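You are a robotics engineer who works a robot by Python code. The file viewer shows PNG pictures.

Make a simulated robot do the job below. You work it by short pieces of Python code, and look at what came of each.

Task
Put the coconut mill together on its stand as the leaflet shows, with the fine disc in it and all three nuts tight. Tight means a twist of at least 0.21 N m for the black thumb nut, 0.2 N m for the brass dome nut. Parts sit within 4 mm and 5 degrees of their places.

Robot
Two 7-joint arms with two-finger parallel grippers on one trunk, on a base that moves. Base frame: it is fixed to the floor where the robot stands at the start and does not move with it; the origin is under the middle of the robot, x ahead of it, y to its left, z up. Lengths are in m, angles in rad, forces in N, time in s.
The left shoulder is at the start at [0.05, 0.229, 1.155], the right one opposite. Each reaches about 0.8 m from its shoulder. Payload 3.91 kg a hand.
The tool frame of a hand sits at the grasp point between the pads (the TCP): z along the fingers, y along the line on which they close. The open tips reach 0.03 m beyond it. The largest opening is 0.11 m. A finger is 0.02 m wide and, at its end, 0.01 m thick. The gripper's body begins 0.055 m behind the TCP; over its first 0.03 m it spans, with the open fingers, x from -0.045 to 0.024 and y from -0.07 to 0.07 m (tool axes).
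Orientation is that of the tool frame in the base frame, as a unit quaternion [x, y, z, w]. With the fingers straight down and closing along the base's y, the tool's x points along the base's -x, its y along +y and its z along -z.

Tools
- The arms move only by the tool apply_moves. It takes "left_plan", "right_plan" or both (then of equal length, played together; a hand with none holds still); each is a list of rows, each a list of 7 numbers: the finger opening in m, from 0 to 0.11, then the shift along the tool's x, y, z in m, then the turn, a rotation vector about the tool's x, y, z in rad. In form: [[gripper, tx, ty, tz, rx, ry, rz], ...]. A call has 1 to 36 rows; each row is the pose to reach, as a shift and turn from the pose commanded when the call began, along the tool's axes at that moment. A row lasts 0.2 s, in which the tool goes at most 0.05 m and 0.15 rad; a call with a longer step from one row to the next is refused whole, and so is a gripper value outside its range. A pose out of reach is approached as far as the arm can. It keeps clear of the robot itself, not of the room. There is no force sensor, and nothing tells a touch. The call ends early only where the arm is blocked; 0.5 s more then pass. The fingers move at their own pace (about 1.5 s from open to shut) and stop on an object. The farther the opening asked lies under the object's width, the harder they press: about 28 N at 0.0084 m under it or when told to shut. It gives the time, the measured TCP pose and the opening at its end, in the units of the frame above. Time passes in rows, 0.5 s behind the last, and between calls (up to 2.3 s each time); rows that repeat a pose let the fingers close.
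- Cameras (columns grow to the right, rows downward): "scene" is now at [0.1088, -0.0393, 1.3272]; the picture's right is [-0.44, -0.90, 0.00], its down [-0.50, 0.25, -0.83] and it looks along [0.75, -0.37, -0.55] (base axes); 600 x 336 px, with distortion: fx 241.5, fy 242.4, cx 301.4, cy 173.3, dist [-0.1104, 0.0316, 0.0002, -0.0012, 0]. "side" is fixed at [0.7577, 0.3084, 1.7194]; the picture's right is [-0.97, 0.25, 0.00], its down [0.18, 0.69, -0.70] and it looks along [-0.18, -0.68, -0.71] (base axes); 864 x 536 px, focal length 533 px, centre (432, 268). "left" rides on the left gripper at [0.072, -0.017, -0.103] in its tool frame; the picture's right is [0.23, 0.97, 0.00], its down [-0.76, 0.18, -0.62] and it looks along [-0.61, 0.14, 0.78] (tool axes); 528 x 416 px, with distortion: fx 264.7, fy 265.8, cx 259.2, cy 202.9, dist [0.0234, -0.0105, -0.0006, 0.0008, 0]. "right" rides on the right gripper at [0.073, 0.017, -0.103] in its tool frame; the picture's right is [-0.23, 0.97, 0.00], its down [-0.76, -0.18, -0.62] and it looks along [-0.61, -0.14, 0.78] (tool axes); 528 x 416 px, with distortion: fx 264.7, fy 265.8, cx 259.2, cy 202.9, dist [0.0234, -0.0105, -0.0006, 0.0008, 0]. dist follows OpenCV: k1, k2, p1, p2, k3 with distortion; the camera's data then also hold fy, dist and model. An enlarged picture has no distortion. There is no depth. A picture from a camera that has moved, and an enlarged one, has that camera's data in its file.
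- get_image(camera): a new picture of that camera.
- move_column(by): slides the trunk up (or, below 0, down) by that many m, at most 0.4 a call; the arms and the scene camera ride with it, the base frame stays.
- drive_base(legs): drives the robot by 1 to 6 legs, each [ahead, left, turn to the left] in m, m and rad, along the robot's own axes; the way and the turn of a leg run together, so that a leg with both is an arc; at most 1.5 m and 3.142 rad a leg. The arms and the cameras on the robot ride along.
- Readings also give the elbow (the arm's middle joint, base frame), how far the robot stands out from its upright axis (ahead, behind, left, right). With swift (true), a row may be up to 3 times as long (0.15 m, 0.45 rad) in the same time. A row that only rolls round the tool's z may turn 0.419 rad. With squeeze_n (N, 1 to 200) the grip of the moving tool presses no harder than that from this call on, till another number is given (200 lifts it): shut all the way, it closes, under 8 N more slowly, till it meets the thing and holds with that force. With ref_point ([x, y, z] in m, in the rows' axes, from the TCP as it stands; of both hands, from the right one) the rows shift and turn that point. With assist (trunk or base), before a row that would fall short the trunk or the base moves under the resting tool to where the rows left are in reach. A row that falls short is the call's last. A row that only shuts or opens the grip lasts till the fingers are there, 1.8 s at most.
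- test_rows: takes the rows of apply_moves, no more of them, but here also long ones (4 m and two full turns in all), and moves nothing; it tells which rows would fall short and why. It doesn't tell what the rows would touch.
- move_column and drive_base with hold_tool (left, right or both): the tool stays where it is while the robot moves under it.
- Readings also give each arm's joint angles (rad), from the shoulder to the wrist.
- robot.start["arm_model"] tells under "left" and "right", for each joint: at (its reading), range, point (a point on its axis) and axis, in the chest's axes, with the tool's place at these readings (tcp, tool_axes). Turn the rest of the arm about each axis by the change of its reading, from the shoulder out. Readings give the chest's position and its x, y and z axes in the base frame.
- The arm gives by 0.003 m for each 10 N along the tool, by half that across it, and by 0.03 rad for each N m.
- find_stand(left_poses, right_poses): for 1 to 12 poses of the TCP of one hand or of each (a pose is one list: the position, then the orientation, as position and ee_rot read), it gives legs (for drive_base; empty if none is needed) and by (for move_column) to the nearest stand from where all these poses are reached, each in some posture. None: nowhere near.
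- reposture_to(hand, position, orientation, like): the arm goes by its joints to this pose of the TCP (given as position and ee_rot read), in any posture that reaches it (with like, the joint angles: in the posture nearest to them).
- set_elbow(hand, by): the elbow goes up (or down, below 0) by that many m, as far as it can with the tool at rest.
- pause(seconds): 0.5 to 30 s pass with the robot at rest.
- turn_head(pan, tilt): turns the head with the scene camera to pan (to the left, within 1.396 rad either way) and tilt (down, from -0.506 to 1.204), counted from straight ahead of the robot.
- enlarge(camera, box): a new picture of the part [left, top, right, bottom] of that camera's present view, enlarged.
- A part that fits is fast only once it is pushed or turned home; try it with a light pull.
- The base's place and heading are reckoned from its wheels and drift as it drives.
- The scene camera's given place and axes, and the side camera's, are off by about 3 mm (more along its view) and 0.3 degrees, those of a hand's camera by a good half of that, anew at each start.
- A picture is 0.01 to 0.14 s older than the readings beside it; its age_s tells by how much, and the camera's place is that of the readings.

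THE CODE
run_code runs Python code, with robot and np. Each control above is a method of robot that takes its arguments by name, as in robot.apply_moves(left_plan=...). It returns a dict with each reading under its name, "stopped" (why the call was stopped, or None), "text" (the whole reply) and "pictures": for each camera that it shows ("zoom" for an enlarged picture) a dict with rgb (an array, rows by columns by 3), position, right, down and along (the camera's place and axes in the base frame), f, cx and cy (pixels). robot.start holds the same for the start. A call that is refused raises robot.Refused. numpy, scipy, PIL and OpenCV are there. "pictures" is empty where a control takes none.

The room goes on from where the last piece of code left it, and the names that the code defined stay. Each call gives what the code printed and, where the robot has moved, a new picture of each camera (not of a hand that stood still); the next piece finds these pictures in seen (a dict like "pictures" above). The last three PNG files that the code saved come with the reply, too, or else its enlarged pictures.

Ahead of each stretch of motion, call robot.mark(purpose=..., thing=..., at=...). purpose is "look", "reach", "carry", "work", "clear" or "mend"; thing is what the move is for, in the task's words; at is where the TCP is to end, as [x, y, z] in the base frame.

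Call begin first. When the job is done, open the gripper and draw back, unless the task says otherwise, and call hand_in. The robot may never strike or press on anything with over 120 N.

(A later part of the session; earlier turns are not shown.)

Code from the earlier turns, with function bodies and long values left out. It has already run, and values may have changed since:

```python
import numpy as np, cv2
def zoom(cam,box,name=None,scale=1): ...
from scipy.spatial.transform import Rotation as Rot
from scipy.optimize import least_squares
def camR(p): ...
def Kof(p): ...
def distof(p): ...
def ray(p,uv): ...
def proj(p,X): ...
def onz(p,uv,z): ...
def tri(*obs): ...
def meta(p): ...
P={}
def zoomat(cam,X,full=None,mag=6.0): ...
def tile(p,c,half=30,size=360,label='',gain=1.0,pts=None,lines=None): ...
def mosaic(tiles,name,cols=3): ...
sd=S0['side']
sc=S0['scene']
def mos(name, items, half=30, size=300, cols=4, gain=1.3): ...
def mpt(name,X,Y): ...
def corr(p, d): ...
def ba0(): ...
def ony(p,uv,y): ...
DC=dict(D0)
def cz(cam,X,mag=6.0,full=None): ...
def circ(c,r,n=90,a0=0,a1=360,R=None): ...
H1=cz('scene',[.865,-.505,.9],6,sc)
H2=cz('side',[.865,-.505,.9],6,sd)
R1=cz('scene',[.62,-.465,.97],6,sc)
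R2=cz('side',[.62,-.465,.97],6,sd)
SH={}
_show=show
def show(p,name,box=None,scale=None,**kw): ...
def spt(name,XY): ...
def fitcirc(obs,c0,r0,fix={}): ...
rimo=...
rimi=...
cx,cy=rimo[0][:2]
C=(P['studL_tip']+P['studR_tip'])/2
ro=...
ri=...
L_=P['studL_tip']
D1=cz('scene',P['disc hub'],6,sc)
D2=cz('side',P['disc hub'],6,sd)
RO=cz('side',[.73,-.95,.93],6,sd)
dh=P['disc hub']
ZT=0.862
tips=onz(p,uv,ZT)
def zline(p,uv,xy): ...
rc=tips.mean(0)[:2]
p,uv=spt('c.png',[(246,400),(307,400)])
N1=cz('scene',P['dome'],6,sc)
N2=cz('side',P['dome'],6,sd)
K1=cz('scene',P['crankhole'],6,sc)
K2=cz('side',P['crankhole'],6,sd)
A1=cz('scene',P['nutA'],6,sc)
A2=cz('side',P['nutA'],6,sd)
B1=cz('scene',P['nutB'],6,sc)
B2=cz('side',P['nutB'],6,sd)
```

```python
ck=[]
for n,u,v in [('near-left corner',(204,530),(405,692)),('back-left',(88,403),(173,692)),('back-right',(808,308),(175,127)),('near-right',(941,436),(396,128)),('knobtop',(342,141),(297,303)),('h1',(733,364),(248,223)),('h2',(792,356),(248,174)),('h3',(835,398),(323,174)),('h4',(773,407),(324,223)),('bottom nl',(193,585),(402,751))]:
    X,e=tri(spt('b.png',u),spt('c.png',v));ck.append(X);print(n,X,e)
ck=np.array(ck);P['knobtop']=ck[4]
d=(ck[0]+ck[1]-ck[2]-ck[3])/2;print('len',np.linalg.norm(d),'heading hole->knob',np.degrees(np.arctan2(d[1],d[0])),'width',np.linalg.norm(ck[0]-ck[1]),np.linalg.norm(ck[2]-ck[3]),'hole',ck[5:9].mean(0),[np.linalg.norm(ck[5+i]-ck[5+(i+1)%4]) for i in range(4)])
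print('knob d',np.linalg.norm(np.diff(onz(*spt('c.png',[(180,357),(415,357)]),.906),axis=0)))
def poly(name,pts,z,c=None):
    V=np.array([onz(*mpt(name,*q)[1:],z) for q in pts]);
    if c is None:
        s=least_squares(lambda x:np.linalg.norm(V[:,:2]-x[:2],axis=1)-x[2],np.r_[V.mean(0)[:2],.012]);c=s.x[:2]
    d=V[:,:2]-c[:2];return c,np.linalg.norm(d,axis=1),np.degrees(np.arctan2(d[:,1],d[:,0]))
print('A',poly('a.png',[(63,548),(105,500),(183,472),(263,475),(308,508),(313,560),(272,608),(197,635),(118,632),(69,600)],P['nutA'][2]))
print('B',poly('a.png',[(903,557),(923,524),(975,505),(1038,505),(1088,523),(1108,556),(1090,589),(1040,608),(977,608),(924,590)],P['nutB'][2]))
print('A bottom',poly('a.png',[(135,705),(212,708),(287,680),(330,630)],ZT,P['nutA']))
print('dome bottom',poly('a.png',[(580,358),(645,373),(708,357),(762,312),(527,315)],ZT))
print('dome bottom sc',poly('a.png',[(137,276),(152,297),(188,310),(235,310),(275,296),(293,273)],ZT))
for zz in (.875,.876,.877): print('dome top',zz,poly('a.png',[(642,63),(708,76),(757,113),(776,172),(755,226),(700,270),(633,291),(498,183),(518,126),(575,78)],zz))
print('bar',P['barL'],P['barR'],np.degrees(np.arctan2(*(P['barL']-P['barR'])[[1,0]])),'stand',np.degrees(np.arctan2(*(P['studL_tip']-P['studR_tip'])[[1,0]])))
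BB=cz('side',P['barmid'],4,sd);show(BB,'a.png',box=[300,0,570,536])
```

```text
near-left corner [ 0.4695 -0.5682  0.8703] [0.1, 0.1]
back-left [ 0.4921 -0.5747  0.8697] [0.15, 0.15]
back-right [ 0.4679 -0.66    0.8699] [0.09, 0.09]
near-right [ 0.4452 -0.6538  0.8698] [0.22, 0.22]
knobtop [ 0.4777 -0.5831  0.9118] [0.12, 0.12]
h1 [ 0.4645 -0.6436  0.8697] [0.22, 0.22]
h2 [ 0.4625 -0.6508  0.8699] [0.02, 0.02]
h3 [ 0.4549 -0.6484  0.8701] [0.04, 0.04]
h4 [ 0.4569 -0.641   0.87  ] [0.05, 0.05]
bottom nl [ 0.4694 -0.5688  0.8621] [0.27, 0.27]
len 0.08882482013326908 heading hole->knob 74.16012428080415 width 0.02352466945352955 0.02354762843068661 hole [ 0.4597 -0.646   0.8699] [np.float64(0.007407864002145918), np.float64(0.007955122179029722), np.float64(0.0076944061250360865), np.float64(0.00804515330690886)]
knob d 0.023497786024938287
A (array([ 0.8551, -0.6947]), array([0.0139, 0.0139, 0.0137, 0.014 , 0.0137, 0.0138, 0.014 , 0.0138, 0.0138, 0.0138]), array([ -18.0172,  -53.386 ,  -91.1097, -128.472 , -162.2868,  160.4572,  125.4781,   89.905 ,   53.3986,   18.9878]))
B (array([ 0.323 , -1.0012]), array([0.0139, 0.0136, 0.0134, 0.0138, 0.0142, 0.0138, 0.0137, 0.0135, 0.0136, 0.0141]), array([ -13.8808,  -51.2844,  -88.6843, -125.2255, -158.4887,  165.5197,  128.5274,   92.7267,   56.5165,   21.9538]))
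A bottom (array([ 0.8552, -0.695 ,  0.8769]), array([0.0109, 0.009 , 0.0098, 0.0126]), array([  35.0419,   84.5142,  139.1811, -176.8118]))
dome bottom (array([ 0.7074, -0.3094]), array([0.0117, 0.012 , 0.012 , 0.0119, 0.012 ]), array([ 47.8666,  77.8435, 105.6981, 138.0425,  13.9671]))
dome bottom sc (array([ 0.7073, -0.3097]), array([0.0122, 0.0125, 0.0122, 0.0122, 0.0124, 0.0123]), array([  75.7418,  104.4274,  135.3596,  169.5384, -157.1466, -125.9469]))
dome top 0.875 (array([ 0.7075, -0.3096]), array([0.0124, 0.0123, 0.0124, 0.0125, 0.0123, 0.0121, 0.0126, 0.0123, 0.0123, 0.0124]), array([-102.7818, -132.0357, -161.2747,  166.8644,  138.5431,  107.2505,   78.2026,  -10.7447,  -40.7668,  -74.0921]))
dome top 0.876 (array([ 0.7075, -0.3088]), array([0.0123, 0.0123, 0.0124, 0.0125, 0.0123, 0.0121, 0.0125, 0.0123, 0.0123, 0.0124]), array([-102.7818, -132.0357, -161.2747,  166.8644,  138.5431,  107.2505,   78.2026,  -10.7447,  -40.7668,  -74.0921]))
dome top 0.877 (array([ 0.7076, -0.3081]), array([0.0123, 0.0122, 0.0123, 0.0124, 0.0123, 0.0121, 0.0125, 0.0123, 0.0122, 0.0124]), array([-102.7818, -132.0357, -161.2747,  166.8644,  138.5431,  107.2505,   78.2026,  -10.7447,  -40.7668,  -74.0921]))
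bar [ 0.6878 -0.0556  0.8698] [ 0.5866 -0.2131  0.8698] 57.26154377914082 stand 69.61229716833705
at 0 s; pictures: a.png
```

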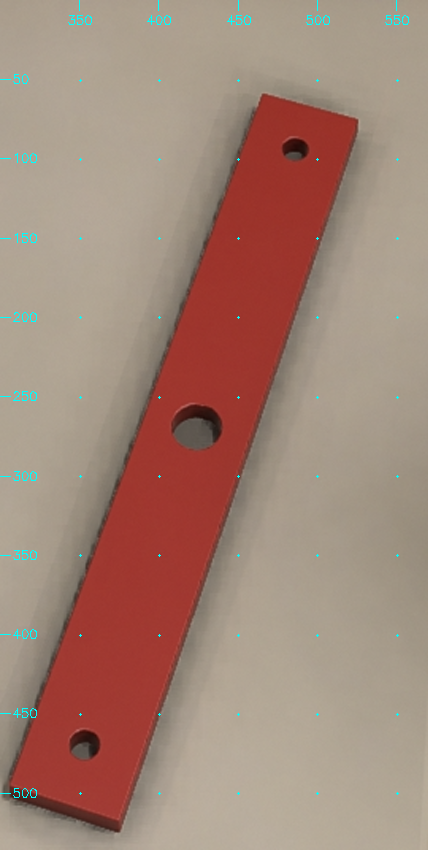

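```python
P['hopper']=np.array([0.8649,-0.5078,0.9275]);P['rotor']=np.array([0.7295,-0.9488,0.9989]);P['dome']=np.array([0.7074,-0.3096,0.875])
it=[]
for n in ['leaf TL','leaf TR','leaf BL','leaf BR']:
    for cam,f in (('scene',sc),('side',sd)):
        z=cz(cam,P[n],4,f);it.append((n,z,proj(z,P[n])))
mos('a.png',it,half=40,size=300)
sdc=corr(sd,DC['side'])
eu=np.array([np.cos(np.radians(-20.39)),np.sin(np.radians(-20.39)),0]);ev=np.array([-eu[1],eu[0],0])
uv_=lambda X:np.array([X@eu,X@ev,X[2]])
for n,q,zz in [('wall floor',(500,321),0),('wall floor',(580,327),0),('edge far',(487,134),ZT),('edge near',(468,505),ZT),('back far',(286,123),ZT)]: print(n,uv_(onz(sdc,q,zz)))
for n in P: print(n,uv_(P[n]))
AM=robot.start['arm_model']
def fk(hand,q,full=False):
    m=AM[hand];T=np.eye(4);pts=[]
    for i in range(7):
        a=np.array(m['axis'][i]);a/=np.linalg.norm(a);p=np.array(m['point'][i])
        pts.append(T[:3,:3]@p+T[:3,3])
        R=Rot.from_rotvec(a*(q[i]-m['at'][i])).as_matrix();E=np.eye(4);E[:3,:3]=R;E[:3,3]=p-R@p;T=T@E
    pos=T[:3,:3]@np.array(m['tcp'])+T[:3,3];R=T[:3,:3]@np.array(m['tool_axes']).T
    return (pos,R,np.array(pts)) if full else (pos,R)
print(fk('right',np.zeros(7),True))
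print(robot.test_rows(right_plan=[[0.11,-0.2,0,0.1,0,0,0]]))
```

```text
wall floor [ 0.4572 -0.8504 -0.    ]
wall floor [ 0.1319 -0.8512  0.    ]
edge far [ 0.5747 -0.8615  0.862 ]
edge near [0.5758 0.2296 0.862 ]
back far [ 1.1928 -0.8634  0.862 ]
studL_tip [ 0.7439 -0.1264  1.0662]
studL_base [ 0.7472 -0.1246  1.0497]
studR_tip [ 0.7439 -0.3136  1.0662]
studR_base [ 0.7469 -0.3115  1.0505]
scr_fl [ 0.6869 -0.1502  0.8753]
scr_fr [ 0.6868 -0.2898  0.8753]
scr_bl [ 0.8006 -0.1503  0.8753]
knobtop [ 0.6509 -0.3802  0.9118]
dome [ 0.7709 -0.0437  0.875 ]
disc hub [0.7957 0.0969 0.8799]
barmid [0.6441 0.096  0.8698]
nutA [ 1.0437 -0.3535  0.8769]
nutB [ 0.6518 -0.8264  0.8769]
hopper [ 0.9876 -0.1746  0.9275]
leaf TL [ 0.8522 -0.3693  1.1289]
leaf TR [ 0.8704 -0.7833  1.1346]
leaf BL [ 0.6998 -0.3831  0.8751]
leaf BR [ 0.7257 -0.7996  0.8698]
barL [0.6641 0.1875 0.8698]
barR [0.6241 0.0046 0.8698]
crankhole [ 0.656  -0.4451  0.87  ]
tablecorner [ 0.5788 -0.8652  0.8639]
rotor [ 1.0144 -0.6352  0.9989]
(array([ 0.0499, -0.229 , -0.8001]), array([[-1.    , -0.0001, -0.0001],
       [-0.0001,  1.    , -0.0001],
       [ 0.0001, -0.0001, -1.    ]]), array([[ 0.05  , -0.1646,  0.    ],
       [ 0.05  , -0.229 ,  0.    ],
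       [ 0.05  , -0.229 , -0.093 ],
       [ 0.07  , -0.229 , -0.31  ],
       [ 0.05  , -0.2289, -0.406 ],
       [ 0.0499, -0.229 , -0.6101],
       [ 0.0499, -0.229 , -0.6651]]))
{'stopped': None, 'text': 'every row is in reach', 'every row is in reach': '', 'pictures': {}}
at 0 s; pictures: scene, side, a.png
```

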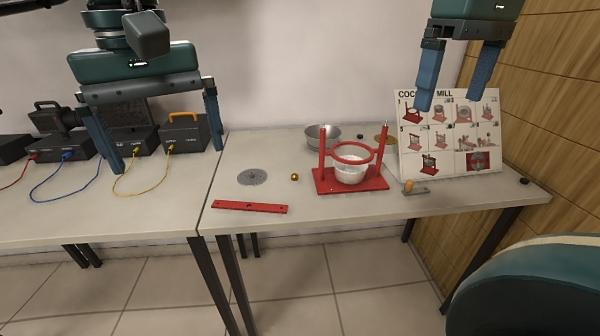

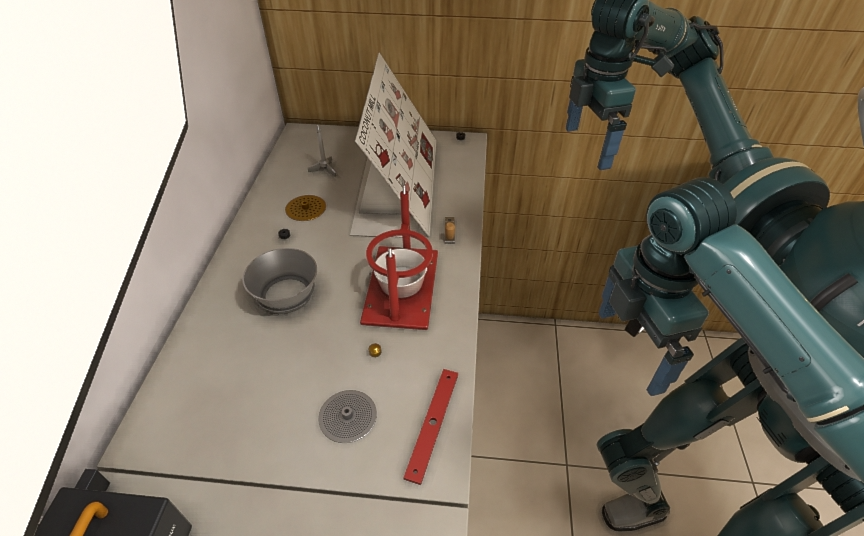

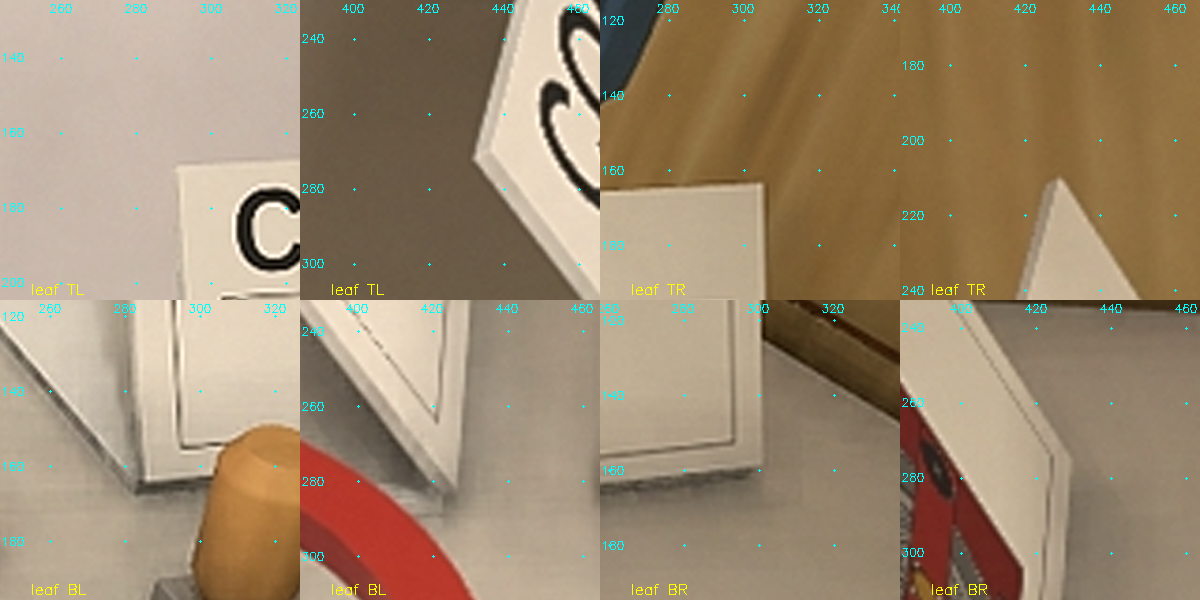

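```python
for n,u,v in [('leaf TL',(178,167),(490,152)),('leaf TR',(763,184),(1060,177)),('leaf BL',(145,481),(457,490)),('leaf BR',(763,464),(1072,462))]:
    P[n],e=tri(mpt('a.png',*u)[1:],mpt('a.png',*v)[1:]);print(n,P[n],uv_(P[n]),e)
W1=corr(zoom('side',[470,285,614,374]),DC['side']);show(W1,'a.png',gain=1.4)
W2=corr(zoom('side',[410,80,554,169]),DC['side']);show(W2,'b.png',gain=1.4)
W3=corr(zoom('scene',[480,140,600,240]),DC['scene']);show(W3,'c.png',gain=1.6)
```

```text
leaf TL [ 0.6648 -0.6465  1.1259] [ 0.8484 -0.3744  1.1259] [0.09, 0.09]
leaf TR [ 0.5404 -1.0464  1.1259] [ 0.8712 -0.7925  1.1259] [0.18, 0.18]
leaf BL [ 0.5218 -0.6019  0.8679] [ 0.6988 -0.3824  0.8679] [0.05, 0.05]
leaf BR [ 0.3978 -1.0006  0.868 ] [ 0.7214 -0.7993  0.868 ] [0.3, 0.3]
at 0 s; pictures: a.png, b.png, c.png
```

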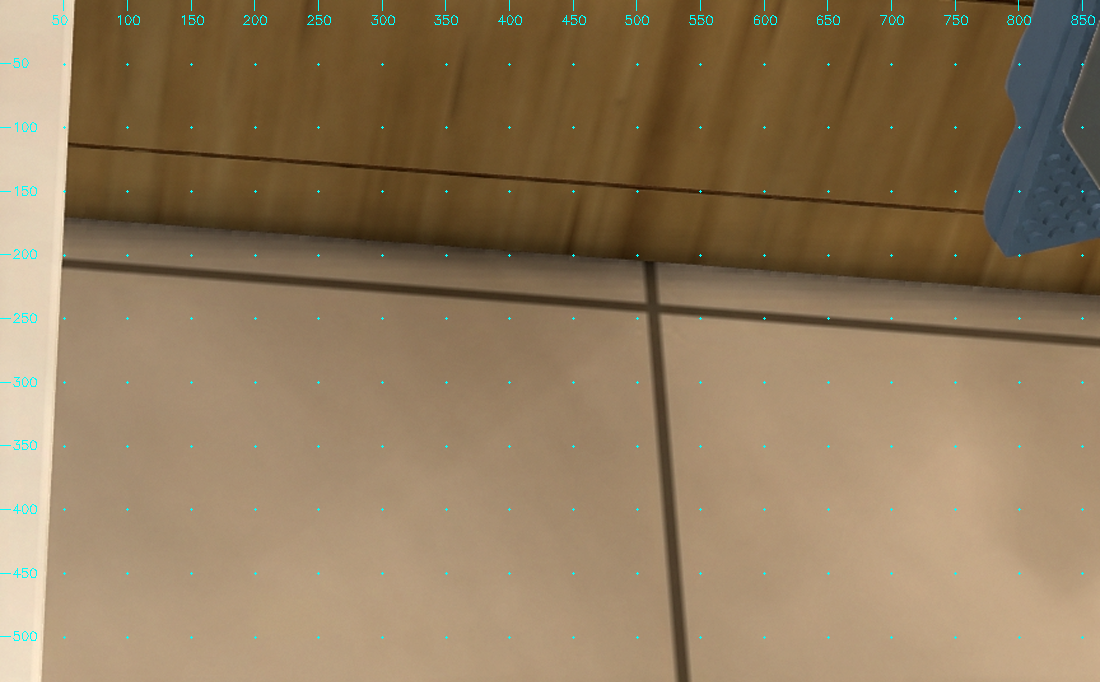

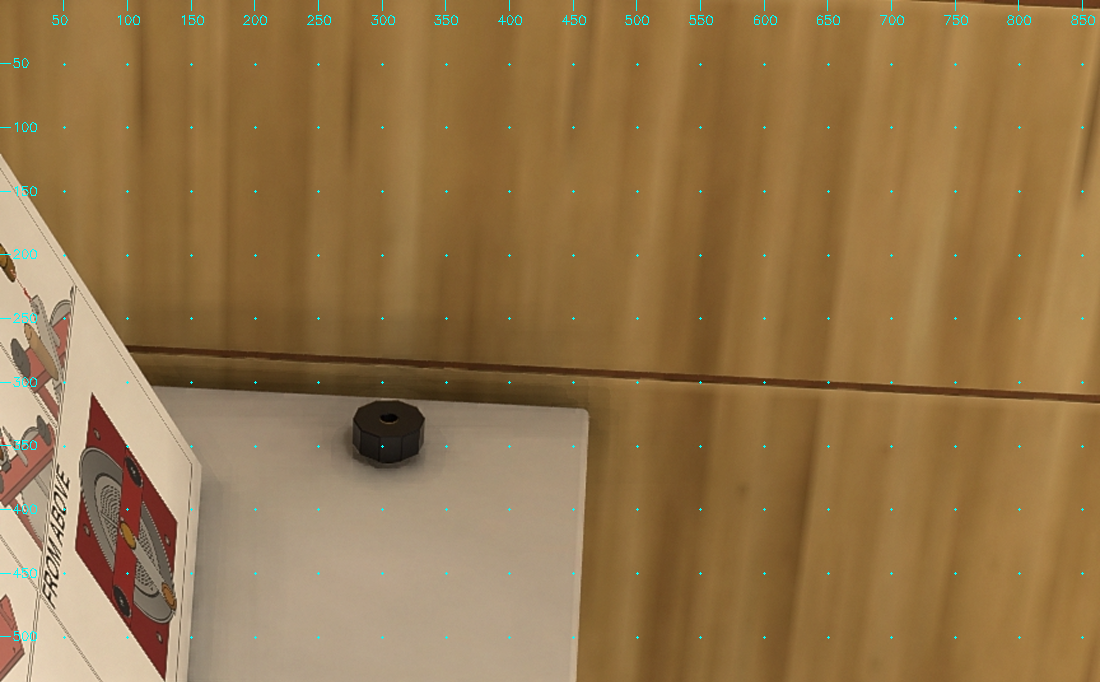

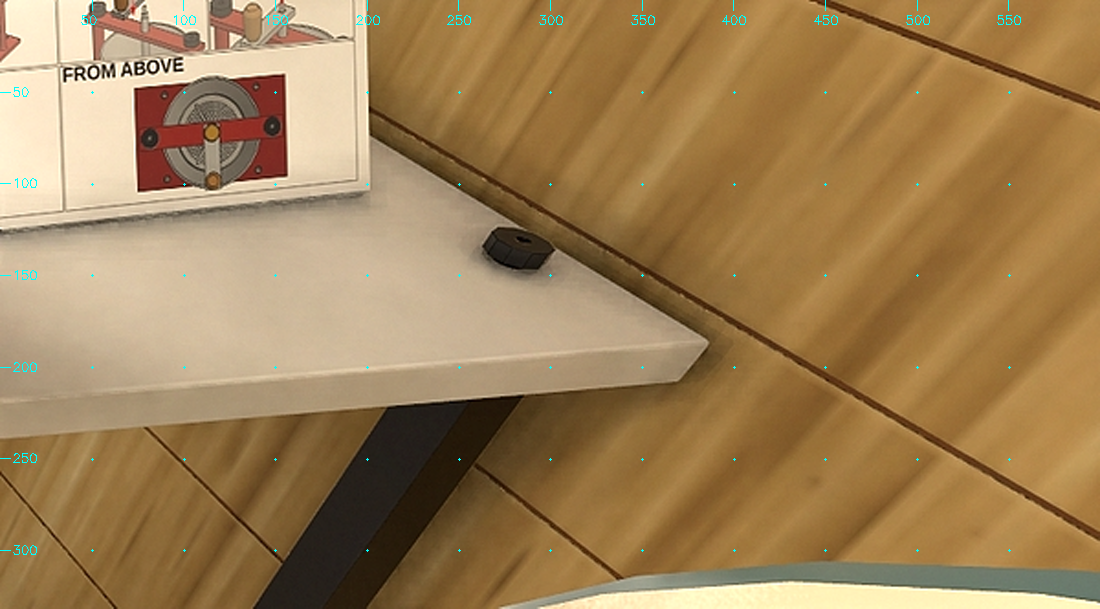

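```python
for q in [(200,226),(650,262),(1050,291)]: print(uv_(onz(*spt('a.png',q),0)))
X,e=tri(spt('b.png',(744,490)),spt('c.png',(813,482)));print('knot',uv_(X),e)
print('table corner',uv_(tri(spt('b.png',(588,410)),spt('c.png',(709,342)))[0]))
# gripper shape in the side camera: right hand
G=corr(zoom('side',[520,0,790,175]),DC['side'])
def Rq(q): return Rot.from_quat(q).as_matrix()
st=robot.start;pr=np.array(st['right_position']);Rr=Rq(st['right_ee_rot'])
def boxlines(p,R,lo,hi):
    L=[]
    for ax in range(3):
        for s1 in (0,1):
            for s2 in (0,1):
                a=[0,0,0];o=[i for i in range(3) if i!=ax]
                a[o[0]]=(lo,hi)[s1][o[0]];a[o[1]]=(lo,hi)[s2][o[1]];b=list(a);a[ax]=lo[ax];b[ax]=hi[ax]
                L.append(np.array([a,b])@R.T+p)
    return L
L=boxlines(pr,Rr,[-.045,-.07,-.085],[.024,.07,-.055])+boxlines(pr,Rr,[-.01,.055,0],[.01,.065,.03])+boxlines(pr,Rr,[-.01,-.065,0],[.01,-.055,.03])+[circ(pr+[0,0,.19],.045)]
show(G,'a.png',lines=[proj(G,l) for l in L],gain=1.5,grid=False)
pl=np.array(st['left_position']);Rl=Rq(st['left_ee_rot'])
G2=corr(zoom('side',[560,170,800,400]),DC['side'])
L=boxlines(pl,Rl,[-.045,-.07,-.085],[.024,.07,-.055])+boxlines(pl,Rl,[-.01,.055,0],[.01,.065,.03])+boxlines(pl,Rl,[-.01,-.065,0],[.01,-.055,.03])+[circ(pl+[0,0,.19],.045)]
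show(G2,'b.png',box=[200,0,700,536],lines=[proj(G2,l) for l in L],gain=1.5,grid=False)
G3=corr(zoom('scene',[40,0,260,180]),DC['scene'])
show(G3,'c.png',box=[100,0,500,332],lines=[proj(G3,l) for l in L],gain=1.5,grid=False)
```

```text
[ 0.4735 -0.8841  0.    ]
[ 0.2306 -0.8829  0.    ]
[ 0.0176 -0.8839  0.    ]
knot [ 0.51   -0.8757  0.8222] [0.36, 0.36]
table corner [ 0.5749 -0.8649  0.8615]
at 0 s; pictures: a.png, b.png, c.png
```

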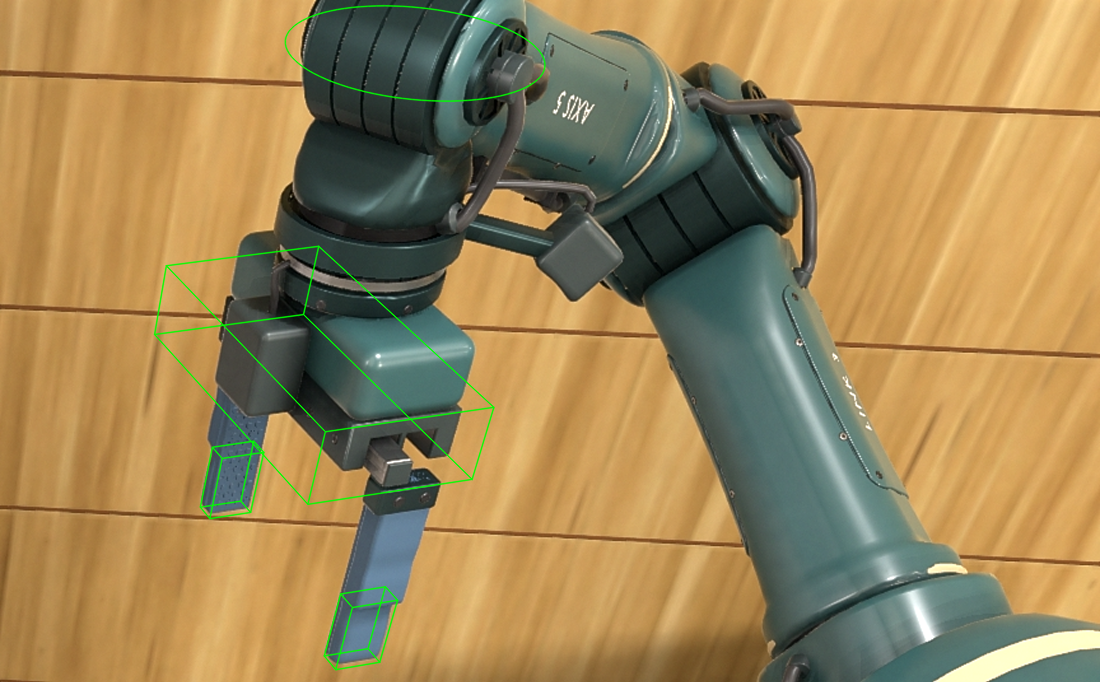

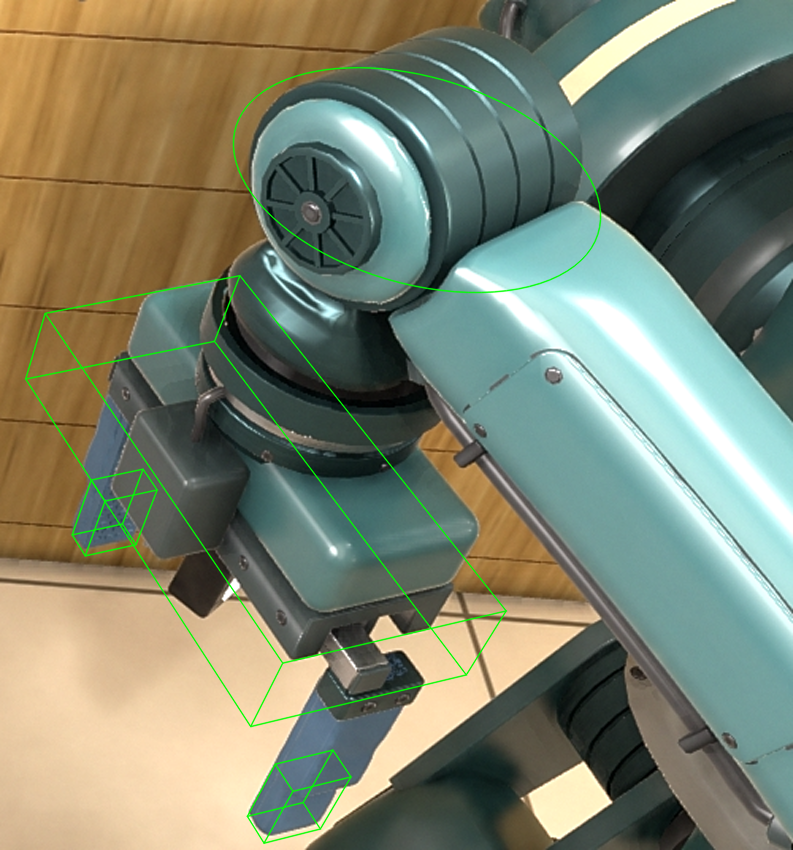

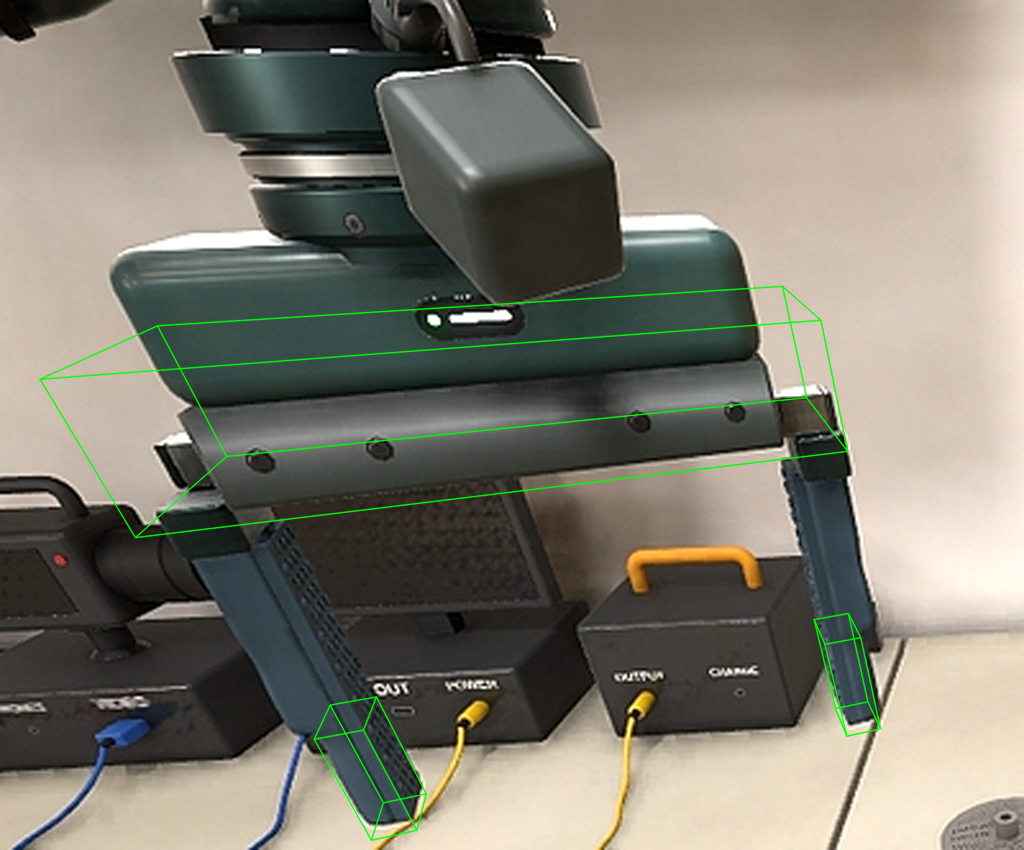

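```python
def Rdown(psi,tx=0,ty=0):
    # fingers down, tool x toward heading psi (deg); then turns about tool x / y (deg)
    return Rot.from_euler('z',psi,degrees=True).as_matrix()@np.diag([1.,-1,-1])@Rot.from_rotvec(np.radians([tx,ty,0])).as_matrix()
def swivel(hand,pts):
    S,E,W=pts[1],pts[3],pts[5];n=(W-S)/np.linalg.norm(W-S)
    up=np.array([0,0,1.])-n*n[2];up/=np.linalg.norm(up);out=np.cross(n,up)*(1 if hand=='right' else -1)
    e=E-S;return np.degrees(np.arctan2(e@up,e@out))  # 0: out to the side, 90: up
LIM={h:np.array(AM[h]['range']) for h in ('left','right')}
def ik(hand,pos,R,chest,sw=0,q0=None,hd=0):
    Rb=Rot.from_euler('z',hd,degrees=True).as_matrix()
    pl=Rb.T@(np.array(pos)-chest);Rl=Rb.T@R
    if q0 is None:q0=np.array([1.2,1.0,1.0,1.2,-0.5,1.4,0]) if hand=='right' else np.array([1.2,1.0,-1.0,1.2,-0.5,1.4,0])
    def res(q):
        p,Rr,pts=fk(hand,q,True)
        return np.r_[(p-pl)*100,Rot.from_matrix(Rl.T@Rr).as_rotvec()*20,(swivel(hand,pts)-sw)*0.003]
    lo,hi=LIM[hand][:,0].copy(),LIM[hand][:,1].copy();lo[6]=-9;hi[6]=9
    s=least_squares(res,np.clip(q0,lo+.01,hi-.01),bounds=(lo,hi))
    p,Rr,pts=fk(hand,s.x,True)
    return s.x,np.linalg.norm(s.fun[:6])*10,pts@Rb.T+chest,swivel(hand,pts)
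def segd(a,b,c,d):
    t=np.linspace(0,1,60)[:,None];A=a+(b-a)*t;B=c+(d-c)*t
    return np.linalg.norm(A[:,None]-B[None],axis=2).min()
def leafd(pts):
    return min(segd(pts[i],pts[j],P[k],P[l]) for i,j in ((1,3),(3,5)) for k,l in (('leaf TL','leaf TR'),('leaf TL','leaf BL')))
for h in ('left','right'): print(h,swivel(h,fk(h,AM[h]['at'],True)[2]))
for cu,cv,hd,cz_ in [(.355,-.25,0,1.283),(.355,-.25,0,1.22),(.365,-.15,0,1.283),(.365,-.15,0,1.22),(.355,-.2,10,1.283),(.355,-.2,10,1.22),(.35,-.25,20,1.283)]:
    ch=eu*cu+ev*cv+[0,0,cz_];print('---',cu,cv,hd,cz_,ch)
    for n,X in [('nutA',P['nutA']*[1,1,0]+[0,0,.894]),('rotor',P['rotor']*[1,1,0]+[0,0,.99])]:
        for sw in (0,45,75):
            q,e,pts,s_=ik('right',X,Rdown(-20),ch,sw,hd=hd);print(n,sw,np.round(q,2),round(e,1),round(s_),'leaf',round(leafd(pts),3))
```

```text
left 5.988907996224774
right 3.2505988831432155
--- 0.355 -0.25 0 1.283 [ 0.2457 -0.358   1.283 ]
nutA 0 [ 1.21  0.4  -1.5   0.45 -1.65  1.24  0.4 ] 0.0 0 leaf 0.027
nutA 45 [ 1.38  0.34 -2.33  0.45 -0.86  1.08  0.34] 0.0 45 leaf 0.05
nutA 75 [ 1.42  0.3  -2.57  0.45 -0.62  1.04  0.3 ] 0.0 58 leaf 0.054
rotor 0 [ 1.21  1.08 -1.32  0.83 -1.64  1.41  0.08] 0.0 0 leaf 0.079
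rotor 45 [ 1.77  0.97 -2.53  0.83 -0.89  1.1  -0.01] 0.0 45 leaf 0.112
rotor 75 [ 1.78  0.96 -2.57  0.83 -0.86  1.1  -0.02] 0.0 46 leaf 0.113
--- 0.355 -0.25 0 1.22 [ 0.2457 -0.358   1.22  ]
nutA 0 [ 1.32  0.53 -1.52  0.71 -1.65  1.35  0.53] 0.0 0 leaf 0.007
nutA 45 [ 1.59  0.43 -2.39  0.71 -0.89  1.09  0.44] 0.0 45 leaf 0.049
nutA 75 [ 1.63  0.39 -2.57  0.71 -0.71  1.05  0.4 ] 0.0 55 leaf 0.055
rotor 0 [ 1.42  1.14 -1.46  0.9  -1.6   1.51  0.11] 0.0 0 leaf 0.064
rotor 45 [ 1.97  1.01 -2.57  0.9  -0.97  1.22  0.03] 0.0 39 leaf 0.098
rotor 75 [ 1.97  1.01 -2.57  0.9  -0.97  1.22  0.03] 0.0 39 leaf 0.098
--- 0.365 -0.15 0 1.283 [ 0.2899 -0.2678  1.283 ]
nutA 0 [ 1.15  0.68 -1.41  0.7  -1.69  1.25  0.36] 0.0 0 leaf 0.026
nutA 45 [ 1.46  0.61 -2.34  0.7  -0.92  0.99  0.28] 0.0 45 leaf 0.066
nutA 75 [ 1.51  0.55 -2.57  0.7  -0.69  0.94  0.22] 0.0 57 leaf 0.073
rotor 0 [ 1.24  1.04 -1.32  0.41 -1.6   1.4  -0.3 ] 0.0 0 leaf 0.081
rotor 45 [ 1.52  1.   -2.33  0.41 -0.82  1.26 -0.36] 0.0 45 leaf 0.096
rotor 75 [ 1.57  0.97 -2.57  0.41 -0.61  1.23 -0.39] 0.0 57 leaf 0.099
--- 0.365 -0.15 0 1.22 [ 0.2899 -0.2678  1.22  ]
nutA 0 [ 1.26  0.79 -1.45  0.88 -1.68  1.35  0.44] 0.0 0 leaf 0.006
nutA 45 [ 1.66  0.67 -2.44  0.88 -0.93  1.03  0.35] 0.0 45 leaf 0.059
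nutA 75 [ 1.7   0.63 -2.57  0.88 -0.8   0.99  0.31] 0.0 52 leaf 0.065
rotor 0 [ 1.42  1.13 -1.45  0.55 -1.59  1.51 -0.23] 0.0 0 leaf 0.065
rotor 45 [ 1.82  1.04 -2.56  0.55 -0.82  1.31 -0.31] 0.0 45 leaf 0.088
rotor 75 [ 1.82  1.04 -2.57  0.55 -0.82  1.31 -0.31] 0.0 45 leaf 0.088
--- 0.355 -0.2 10 1.283 [ 0.2631 -0.3112  1.283 ]
nutA 0 [ 1.04  0.89 -1.3   0.9  -1.74  1.25  0.52] 0.0 0 leaf 0.029
nutA 45 [ 1.52  0.8  -2.38  0.9  -0.99  0.92  0.44] 0.0 45 leaf 0.084
nutA 75 [ 1.58  0.75 -2.57  0.9  -0.81  0.86  0.38] 0.0 54 leaf 0.091
rotor 0 [ 0.71  1.35 -0.79  0.83 -1.64  1.41 -0.06] 0.0 0 leaf 0.079
rotor 45 [ 1.89  1.32 -2.57  0.83 -1.01  1.14 -0.13] 0.0 38 leaf 0.109
rotor 75 [ 1.89  1.32 -2.57  0.83 -1.01  1.14 -0.13] 0.0 38 leaf 0.109
--- 0.355 -0.2 10 1.22 [ 0.2631 -0.3112  1.22  ]
nutA 0 [ 1.17  0.99 -1.35  1.06 -1.7   1.36  0.58] 0.0 0 leaf 0.008
nutA 45 [ 1.76  0.85 -2.52  1.06 -0.98  0.97  0.48] 0.0 45 leaf 0.075
nutA 75 [ 1.77  0.83 -2.57  1.06 -0.94  0.96  0.47] 0.0 47 leaf 0.077
rotor 0 [ 1.06  1.44 -1.09  0.9  -1.6   1.51 -0.03] 0.0 0 leaf 0.064
rotor 45 [ 2.18  1.39 -2.57  0.9  -1.24  1.33 -0.06] 0.0 23 leaf 0.086
rotor 75 [ 2.18  1.39 -2.57  0.9  -1.24  1.33 -0.06] 0.0 23 leaf 0.086
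--- 0.35 -0.25 20 1.283 [ 0.241  -0.3563  1.283 ]
nutA 0 [ 0.67  0.26  0.75  1.06  2.86  1.72 -0.08] 0.0 -107 leaf 0.036
nutA 45 [ 0.67  0.26  0.75  1.06  2.86  1.72 -0.08] 0.0 -107 leaf 0.036
nutA 75 [ 0.67  0.26  0.75  1.06  2.86  1.72 -0.08] 0.1 -107 leaf 0.036
rotor 0 [ 0.58  0.71  1.13  1.06  2.86  1.9  -0.62] 0.0 -105 leaf 0.003
rotor 45 [ 0.58  0.71  1.13  1.06  2.86  1.9  -0.62] 0.0 -105 leaf 0.003
rotor 75 [ 0.58  0.71  1.13  1.06  2.86  1.9  -0.62] 0.0 -105 leaf 0.003
at 0 s; pictures: none, as the robot has not moved
```

```python
LOG=[]
def brief(r):
    print('t',r.get('time_s'),'stopped',r.get('stopped'))
    for h in ('left','right'):
        if h+'_position' in r: print(h,np.array(r[h+'_position']),np.array(r[h+'_ee_rot']),r[h+'_gripper_width'],np.array(r[h+'_joint angles']),'elb',np.array(r[h+'_elbow']))
    print('chest',r.get('chest position'),r.get('robot x, y, heading'),r.get('trunk travel left (down, up)'))
robot.mark(purpose='reach',thing='hopper',at=[0.80,-0.48,1.05])
r=robot.move_column(by=0.12);LOG.append(r);print(r['text'])
z=corr(zoom('side',[560,260,864,536]),DC['side'])
L=[proj(z,[[x,-.113,zz] for zz in np.linspace(.5,1.0,8)]) for x in (0.05,0.1,0.15,0.2)]+[proj(z,[[x,-.113,zz] for x in (0.05,0.2)]) for zz in (0.6,0.83,0.862)]
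show(z,'a.png',lines=L,gain=1.4,grid=False)
```

```text
time_s: 2.0
left_position: [0.4182, -0.0067, 1.3207]
left_ee_rot: [0.0, 1.0, 0.0, 0.0]
left_gripper_width: 0.11
left_joint angles: [2.021, 0.175, -1.401, 1.384, -1.162, 1.878, -1.829]
left_elbow: [0.3248, 0.2654, 1.4132]
right_position: [0.3073, -0.3708, 1.3702]
right_ee_rot: [-0.002, 1.0, 0.0, -0.001]
right_gripper_width: 0.1101
right_joint angles: [0.014, 2.065, 0.607, 1.81, -0.887, 1.969, -2.606]
right_elbow: [0.064, -0.496, 1.434]
trunk travel left (down, up): [-0.495, 0.008]
robot x, y, heading: [0.0025, -0.0019, -0.001]
stands out: [0.462, 0.295, 0.327, 0.568]
chest position: [0.0009, 0.0, 1.274]
chest axes: [[1.0, 0.0, -0.0002], [0.0, 1.0, 0.0001], [0.0002, -0.0001, 1.0]]
head pan, tilt: [-0.459, 0.588]
at 2 s; pictures: scene, right, left, side, a.png
```

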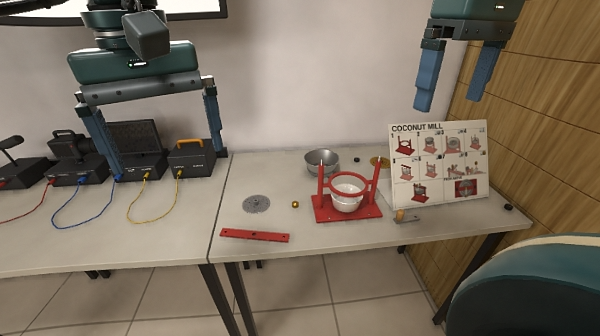

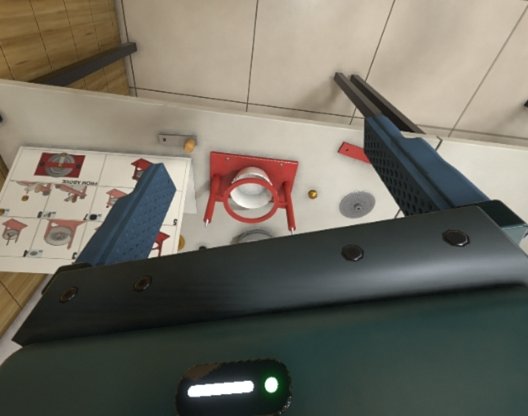

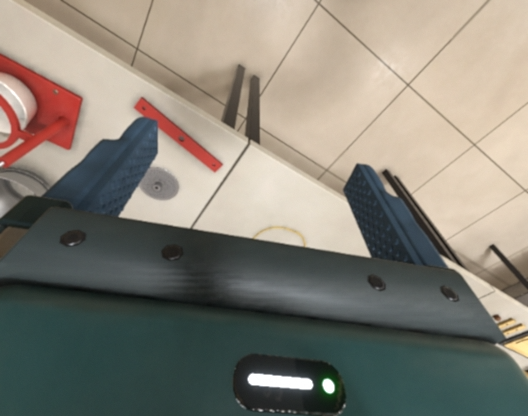

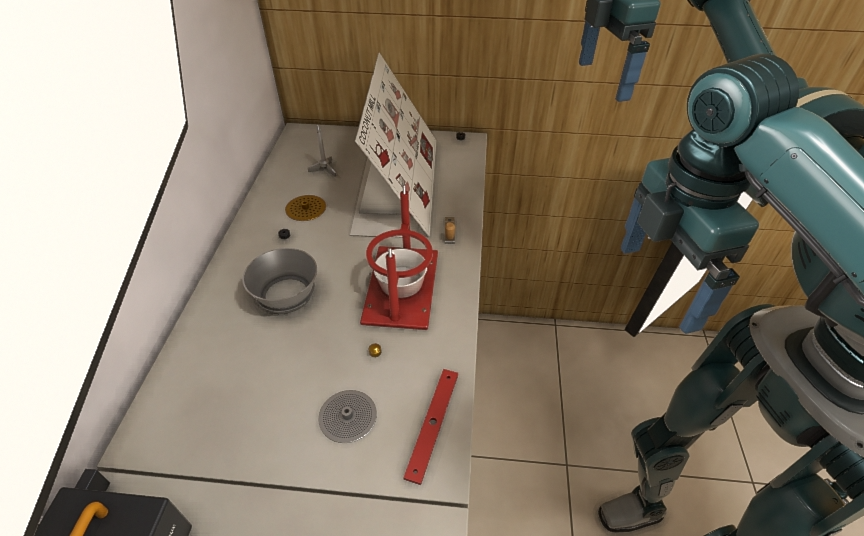

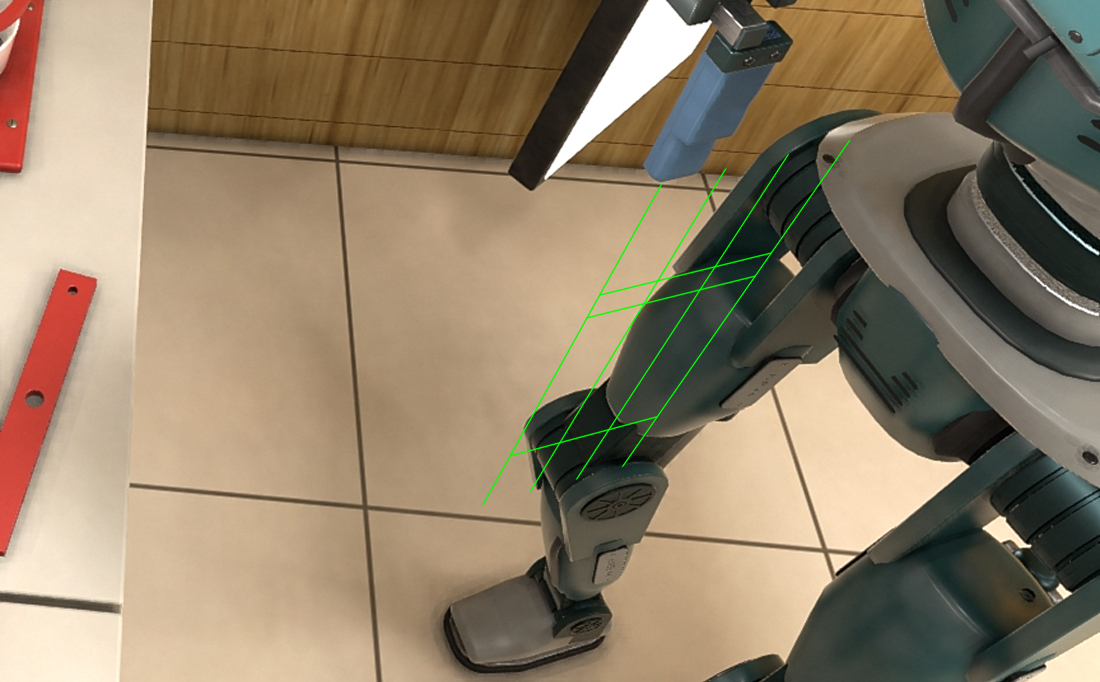

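```python
z=corr(zoom('side',[590,160,830,360]),DC['side']);show(z,'a.png',box=[100,0,760,536],gain=1.2)
for q in [(633,335),(683,252),(750,197)]:
    print(q,[np.round(uv_(onz(sdc,q,zz)),3) for zz in (0,0.4,0.8,1.2)])
show(seen['right'],'b.png',box=[0,0,528,250],gain=1.3)
show(seen['scene'],'c.png',box=[380,0,600,336],gain=1.3)
```

```text
(633, 335) [array([-0.077, -0.831,  0.   ]), array([ 0.081, -0.509,  0.4  ]), array([ 0.238, -0.186,  0.8  ]), array([0.396, 0.136, 1.2  ])]
(683, 252) [array([-0.389, -1.348,  0.   ]), array([-0.158, -0.905,  0.4  ]), array([ 0.072, -0.463,  0.8  ]), array([ 0.302, -0.02 ,  1.2  ])]
(750, 197) [array([-0.832, -1.808,  0.   ]), array([-0.498, -1.258,  0.4  ]), array([-0.165, -0.709,  0.8  ]), array([ 0.168, -0.159,  1.2  ])]
at 2 s; pictures: a.png, b.png, c.png
```

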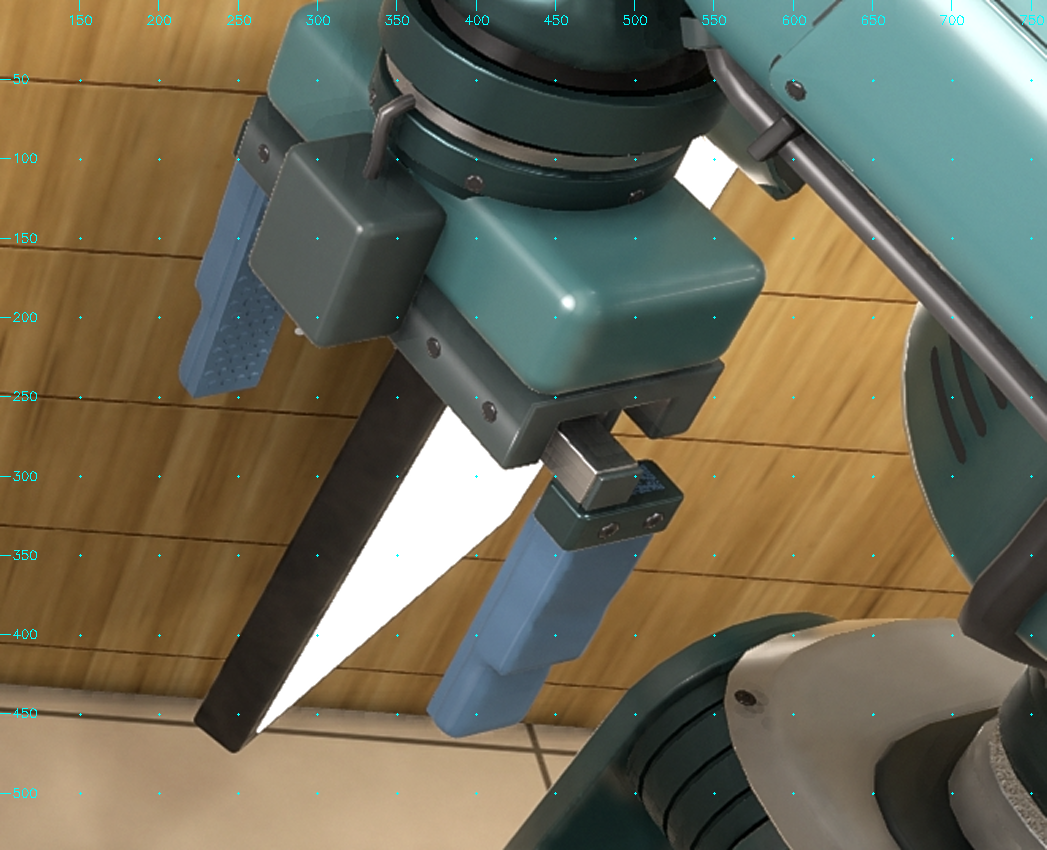

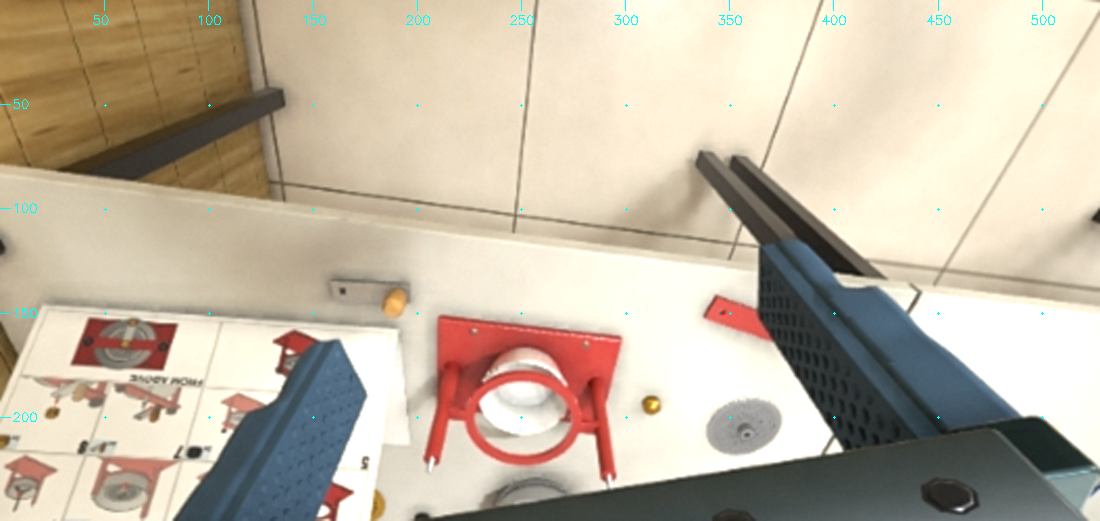

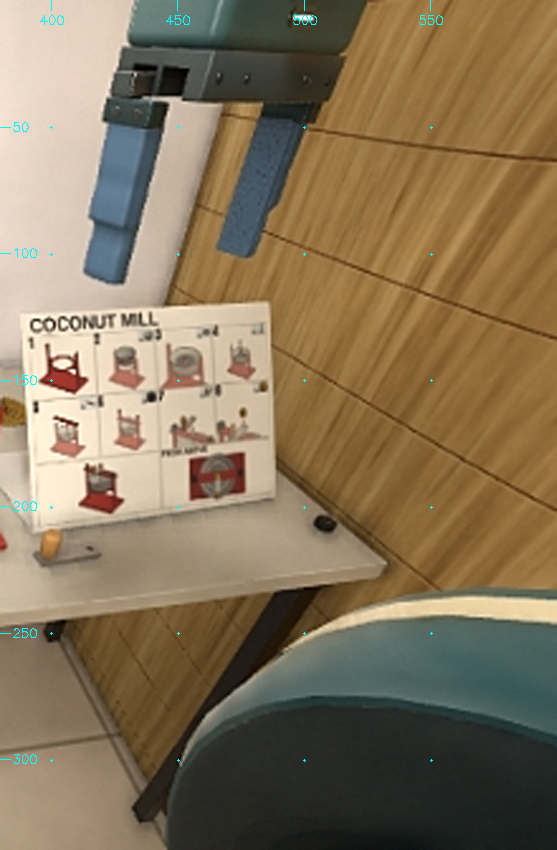

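```python
def XY(p,z): return np.array([p[0],p[1],z])
Cc=np.array([0.6205,-0.4655,0])
def Raxes(zdir,xdir):
    z=np.array(zdir,float);z/=np.linalg.norm(z);x=np.array(xdir,float);x-=z*(x@z);x/=np.linalg.norm(x);return np.c_[x,np.cross(z,x),z]
def hd2(a): return np.array([np.cos(np.radians(a)),np.sin(np.radians(a)),0])
def Rhop(th,tilt=23):
    t=np.radians(tilt);return Raxes(-hd2(th)*np.sin(t)+np.array([0,0,-np.cos(t)]),hd2(th-90))
def Rfwd(head,pitch,up=True):
    t=np.radians(pitch);return Raxes(hd2(head)*np.cos(t)+np.array([0,0,-np.sin(t)]),[0,0,1 if up else -1])
KP=[('hop pick','right',XY(P['hopper'],.9275)+hd2(172)*.074,Rhop(172)),('hop place','right',XY(Cc,1.0186)+hd2(172)*.074,Rhop(172)),
('disc pick','left',XY(P['disc hub'],.897),Rdown(70)),('disc place','left',XY(Cc,.991),Rdown(70)),
('rotor pick','right',XY(P['rotor'],.985),Rdown(30)),('rotor place','right',XY(Cc,1.083),Rdown(30)),('rotor hi','right',XY(Cc,1.17),Rdown(30)),
('bar pick','left',XY(P['barmid'],.893),Rdown(57)),('bar place','left',XY(Cc,1.077),Rdown(70)),
('nutA','right',XY(P['nutA'],.894),Rdown(90)),('nutB','right',XY(P['nutB'],.894),Rdown(57)),
('studL','right',XY(P['studL_tip'],1.09),Rdown(90)),('studR','right',XY(P['studR_tip'],1.09),Rdown(90)),
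('crank','right',XY(P['crankhole'],.893),Rdown(-106)),('crank place','right',XY(Cc,1.108),Rdown(-20)),
('dome','right',XY(P['dome'],.894),Rdown(90)),('knob','left',XY(Cc-eu*.0655,1.112),Rfwd(-70,10))]
for cu,cv,hd in [(.37,-.19,10)]:
    ch=eu*cu+ev*cv+[0,0,1.275];print('---',cu,cv,hd,ch)
    for n,h,X,R in KP:
        sgn=1 if h=='right' else -1
        q,e,pts,s_=ik(h,X,R,ch,45 if n=='nutA' else 5,hd=hd,q0=np.array([1.,1.,-1.3,1.2,-1.5,1.4,0]));print('%-12s'%n,np.round(q,2),round(e,1),round(s_),'leaf',round(leafd(pts),3),'elbow uv',np.round(uv_(pts[3]),2))
```

```text
--- 0.37 -0.19 10 [ 0.2806 -0.307   1.275 ]
hop pick     [ 1.19  0.98 -1.67  1.89 -2.33  1.16 -0.13] 0.0 5 leaf 0.044 elbow uv [ 0.8  -0.49  1.2 ]
hop place    [ 0.98  0.74 -1.48  2.51 -2.31  2.01  0.43] 58.0 -18 leaf 0.052 elbow uv [ 0.8  -0.43  1.14]
disc pick    [ 1.31  0.17 -1.79  1.13 -1.7   1.23  2.06] 0.0 5 leaf 0.473 elbow uv [0.54 0.21 1.19]
disc place   [ 1.22 -0.4  -1.57  1.25 -1.92  1.58  2.69] 2.9 -17 leaf 0.198 elbow uv [0.59 0.04 1.18]
rotor pick   [ 0.58  1.42 -0.74  0.91 -1.57  1.37 -0.92] 0.0 5 leaf 0.078 elbow uv [ 0.72 -0.6   1.23]
rotor place  [ 1.74  1.1  -1.77  2.4  -1.55  1.49  0.94] 0.0 5 leaf 0.177 elbow uv [ 0.8  -0.51  1.3 ]
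rotor hi     [ 2.03  1.09 -1.72  2.35 -1.24  1.6   0.91] 0.0 5 leaf 0.228 elbow uv [ 0.79 -0.52  1.34]
bar pick     [ 1.29  0.56 -1.87  1.84 -1.94  1.22  2.2 ] 0.0 5 leaf 0.499 elbow uv [0.45 0.29 1.19]
bar place    [ 1.54 -0.4  -1.57  1.3  -1.6   1.56  2.75] 3.3 -1 leaf 0.237 elbow uv [0.61 0.05 1.27]
nutA         [ 1.6   0.87 -2.44  1.04 -1.03  0.88 -1.43] 0.0 45 leaf 0.092 elbow uv [ 0.83 -0.45  1.27]
nutB         [ 1.89  2.51 -2.06  1.26 -1.74  1.22 -1.98] 0.0 5 leaf 0.226 elbow uv [ 0.44 -0.65  1.19]
studL        [ 1.69  0.75 -1.68  2.17 -1.52  1.5   0.02] 0.0 5 leaf 0.174 elbow uv [ 0.83 -0.41  1.3 ]
studR        [ 0.87  1.51 -0.83  2.51 -1.55  1.63 -0.4 ] 4.6 -3 leaf 0.184 elbow uv [ 0.72 -0.61  1.26]
crank        [ 1.55  2.01 -2.57  2.45 -2.46  0.99  2.74] 0.0 32 leaf 0.16 elbow uv [ 0.57 -0.67  1.26]
crank place  [ 1.83  1.1  -1.75  2.4  -1.46  1.52  1.81] 0.0 5 leaf 0.195 elbow uv [ 0.8  -0.52  1.31]
dome         [ 1.3   0.43 -1.84  1.65 -1.86  1.22 -0.09] 0.0 5 leaf 0.09 elbow uv [ 0.83 -0.32  1.19]
knob         [ 1.44  0.15 -1.97  2.21 -0.39 -0.72 -1.39] 0.0 5 leaf 0.398 elbow uv [0.55 0.21 1.23]
at 2 s; pictures: none, as the robot has not moved
```

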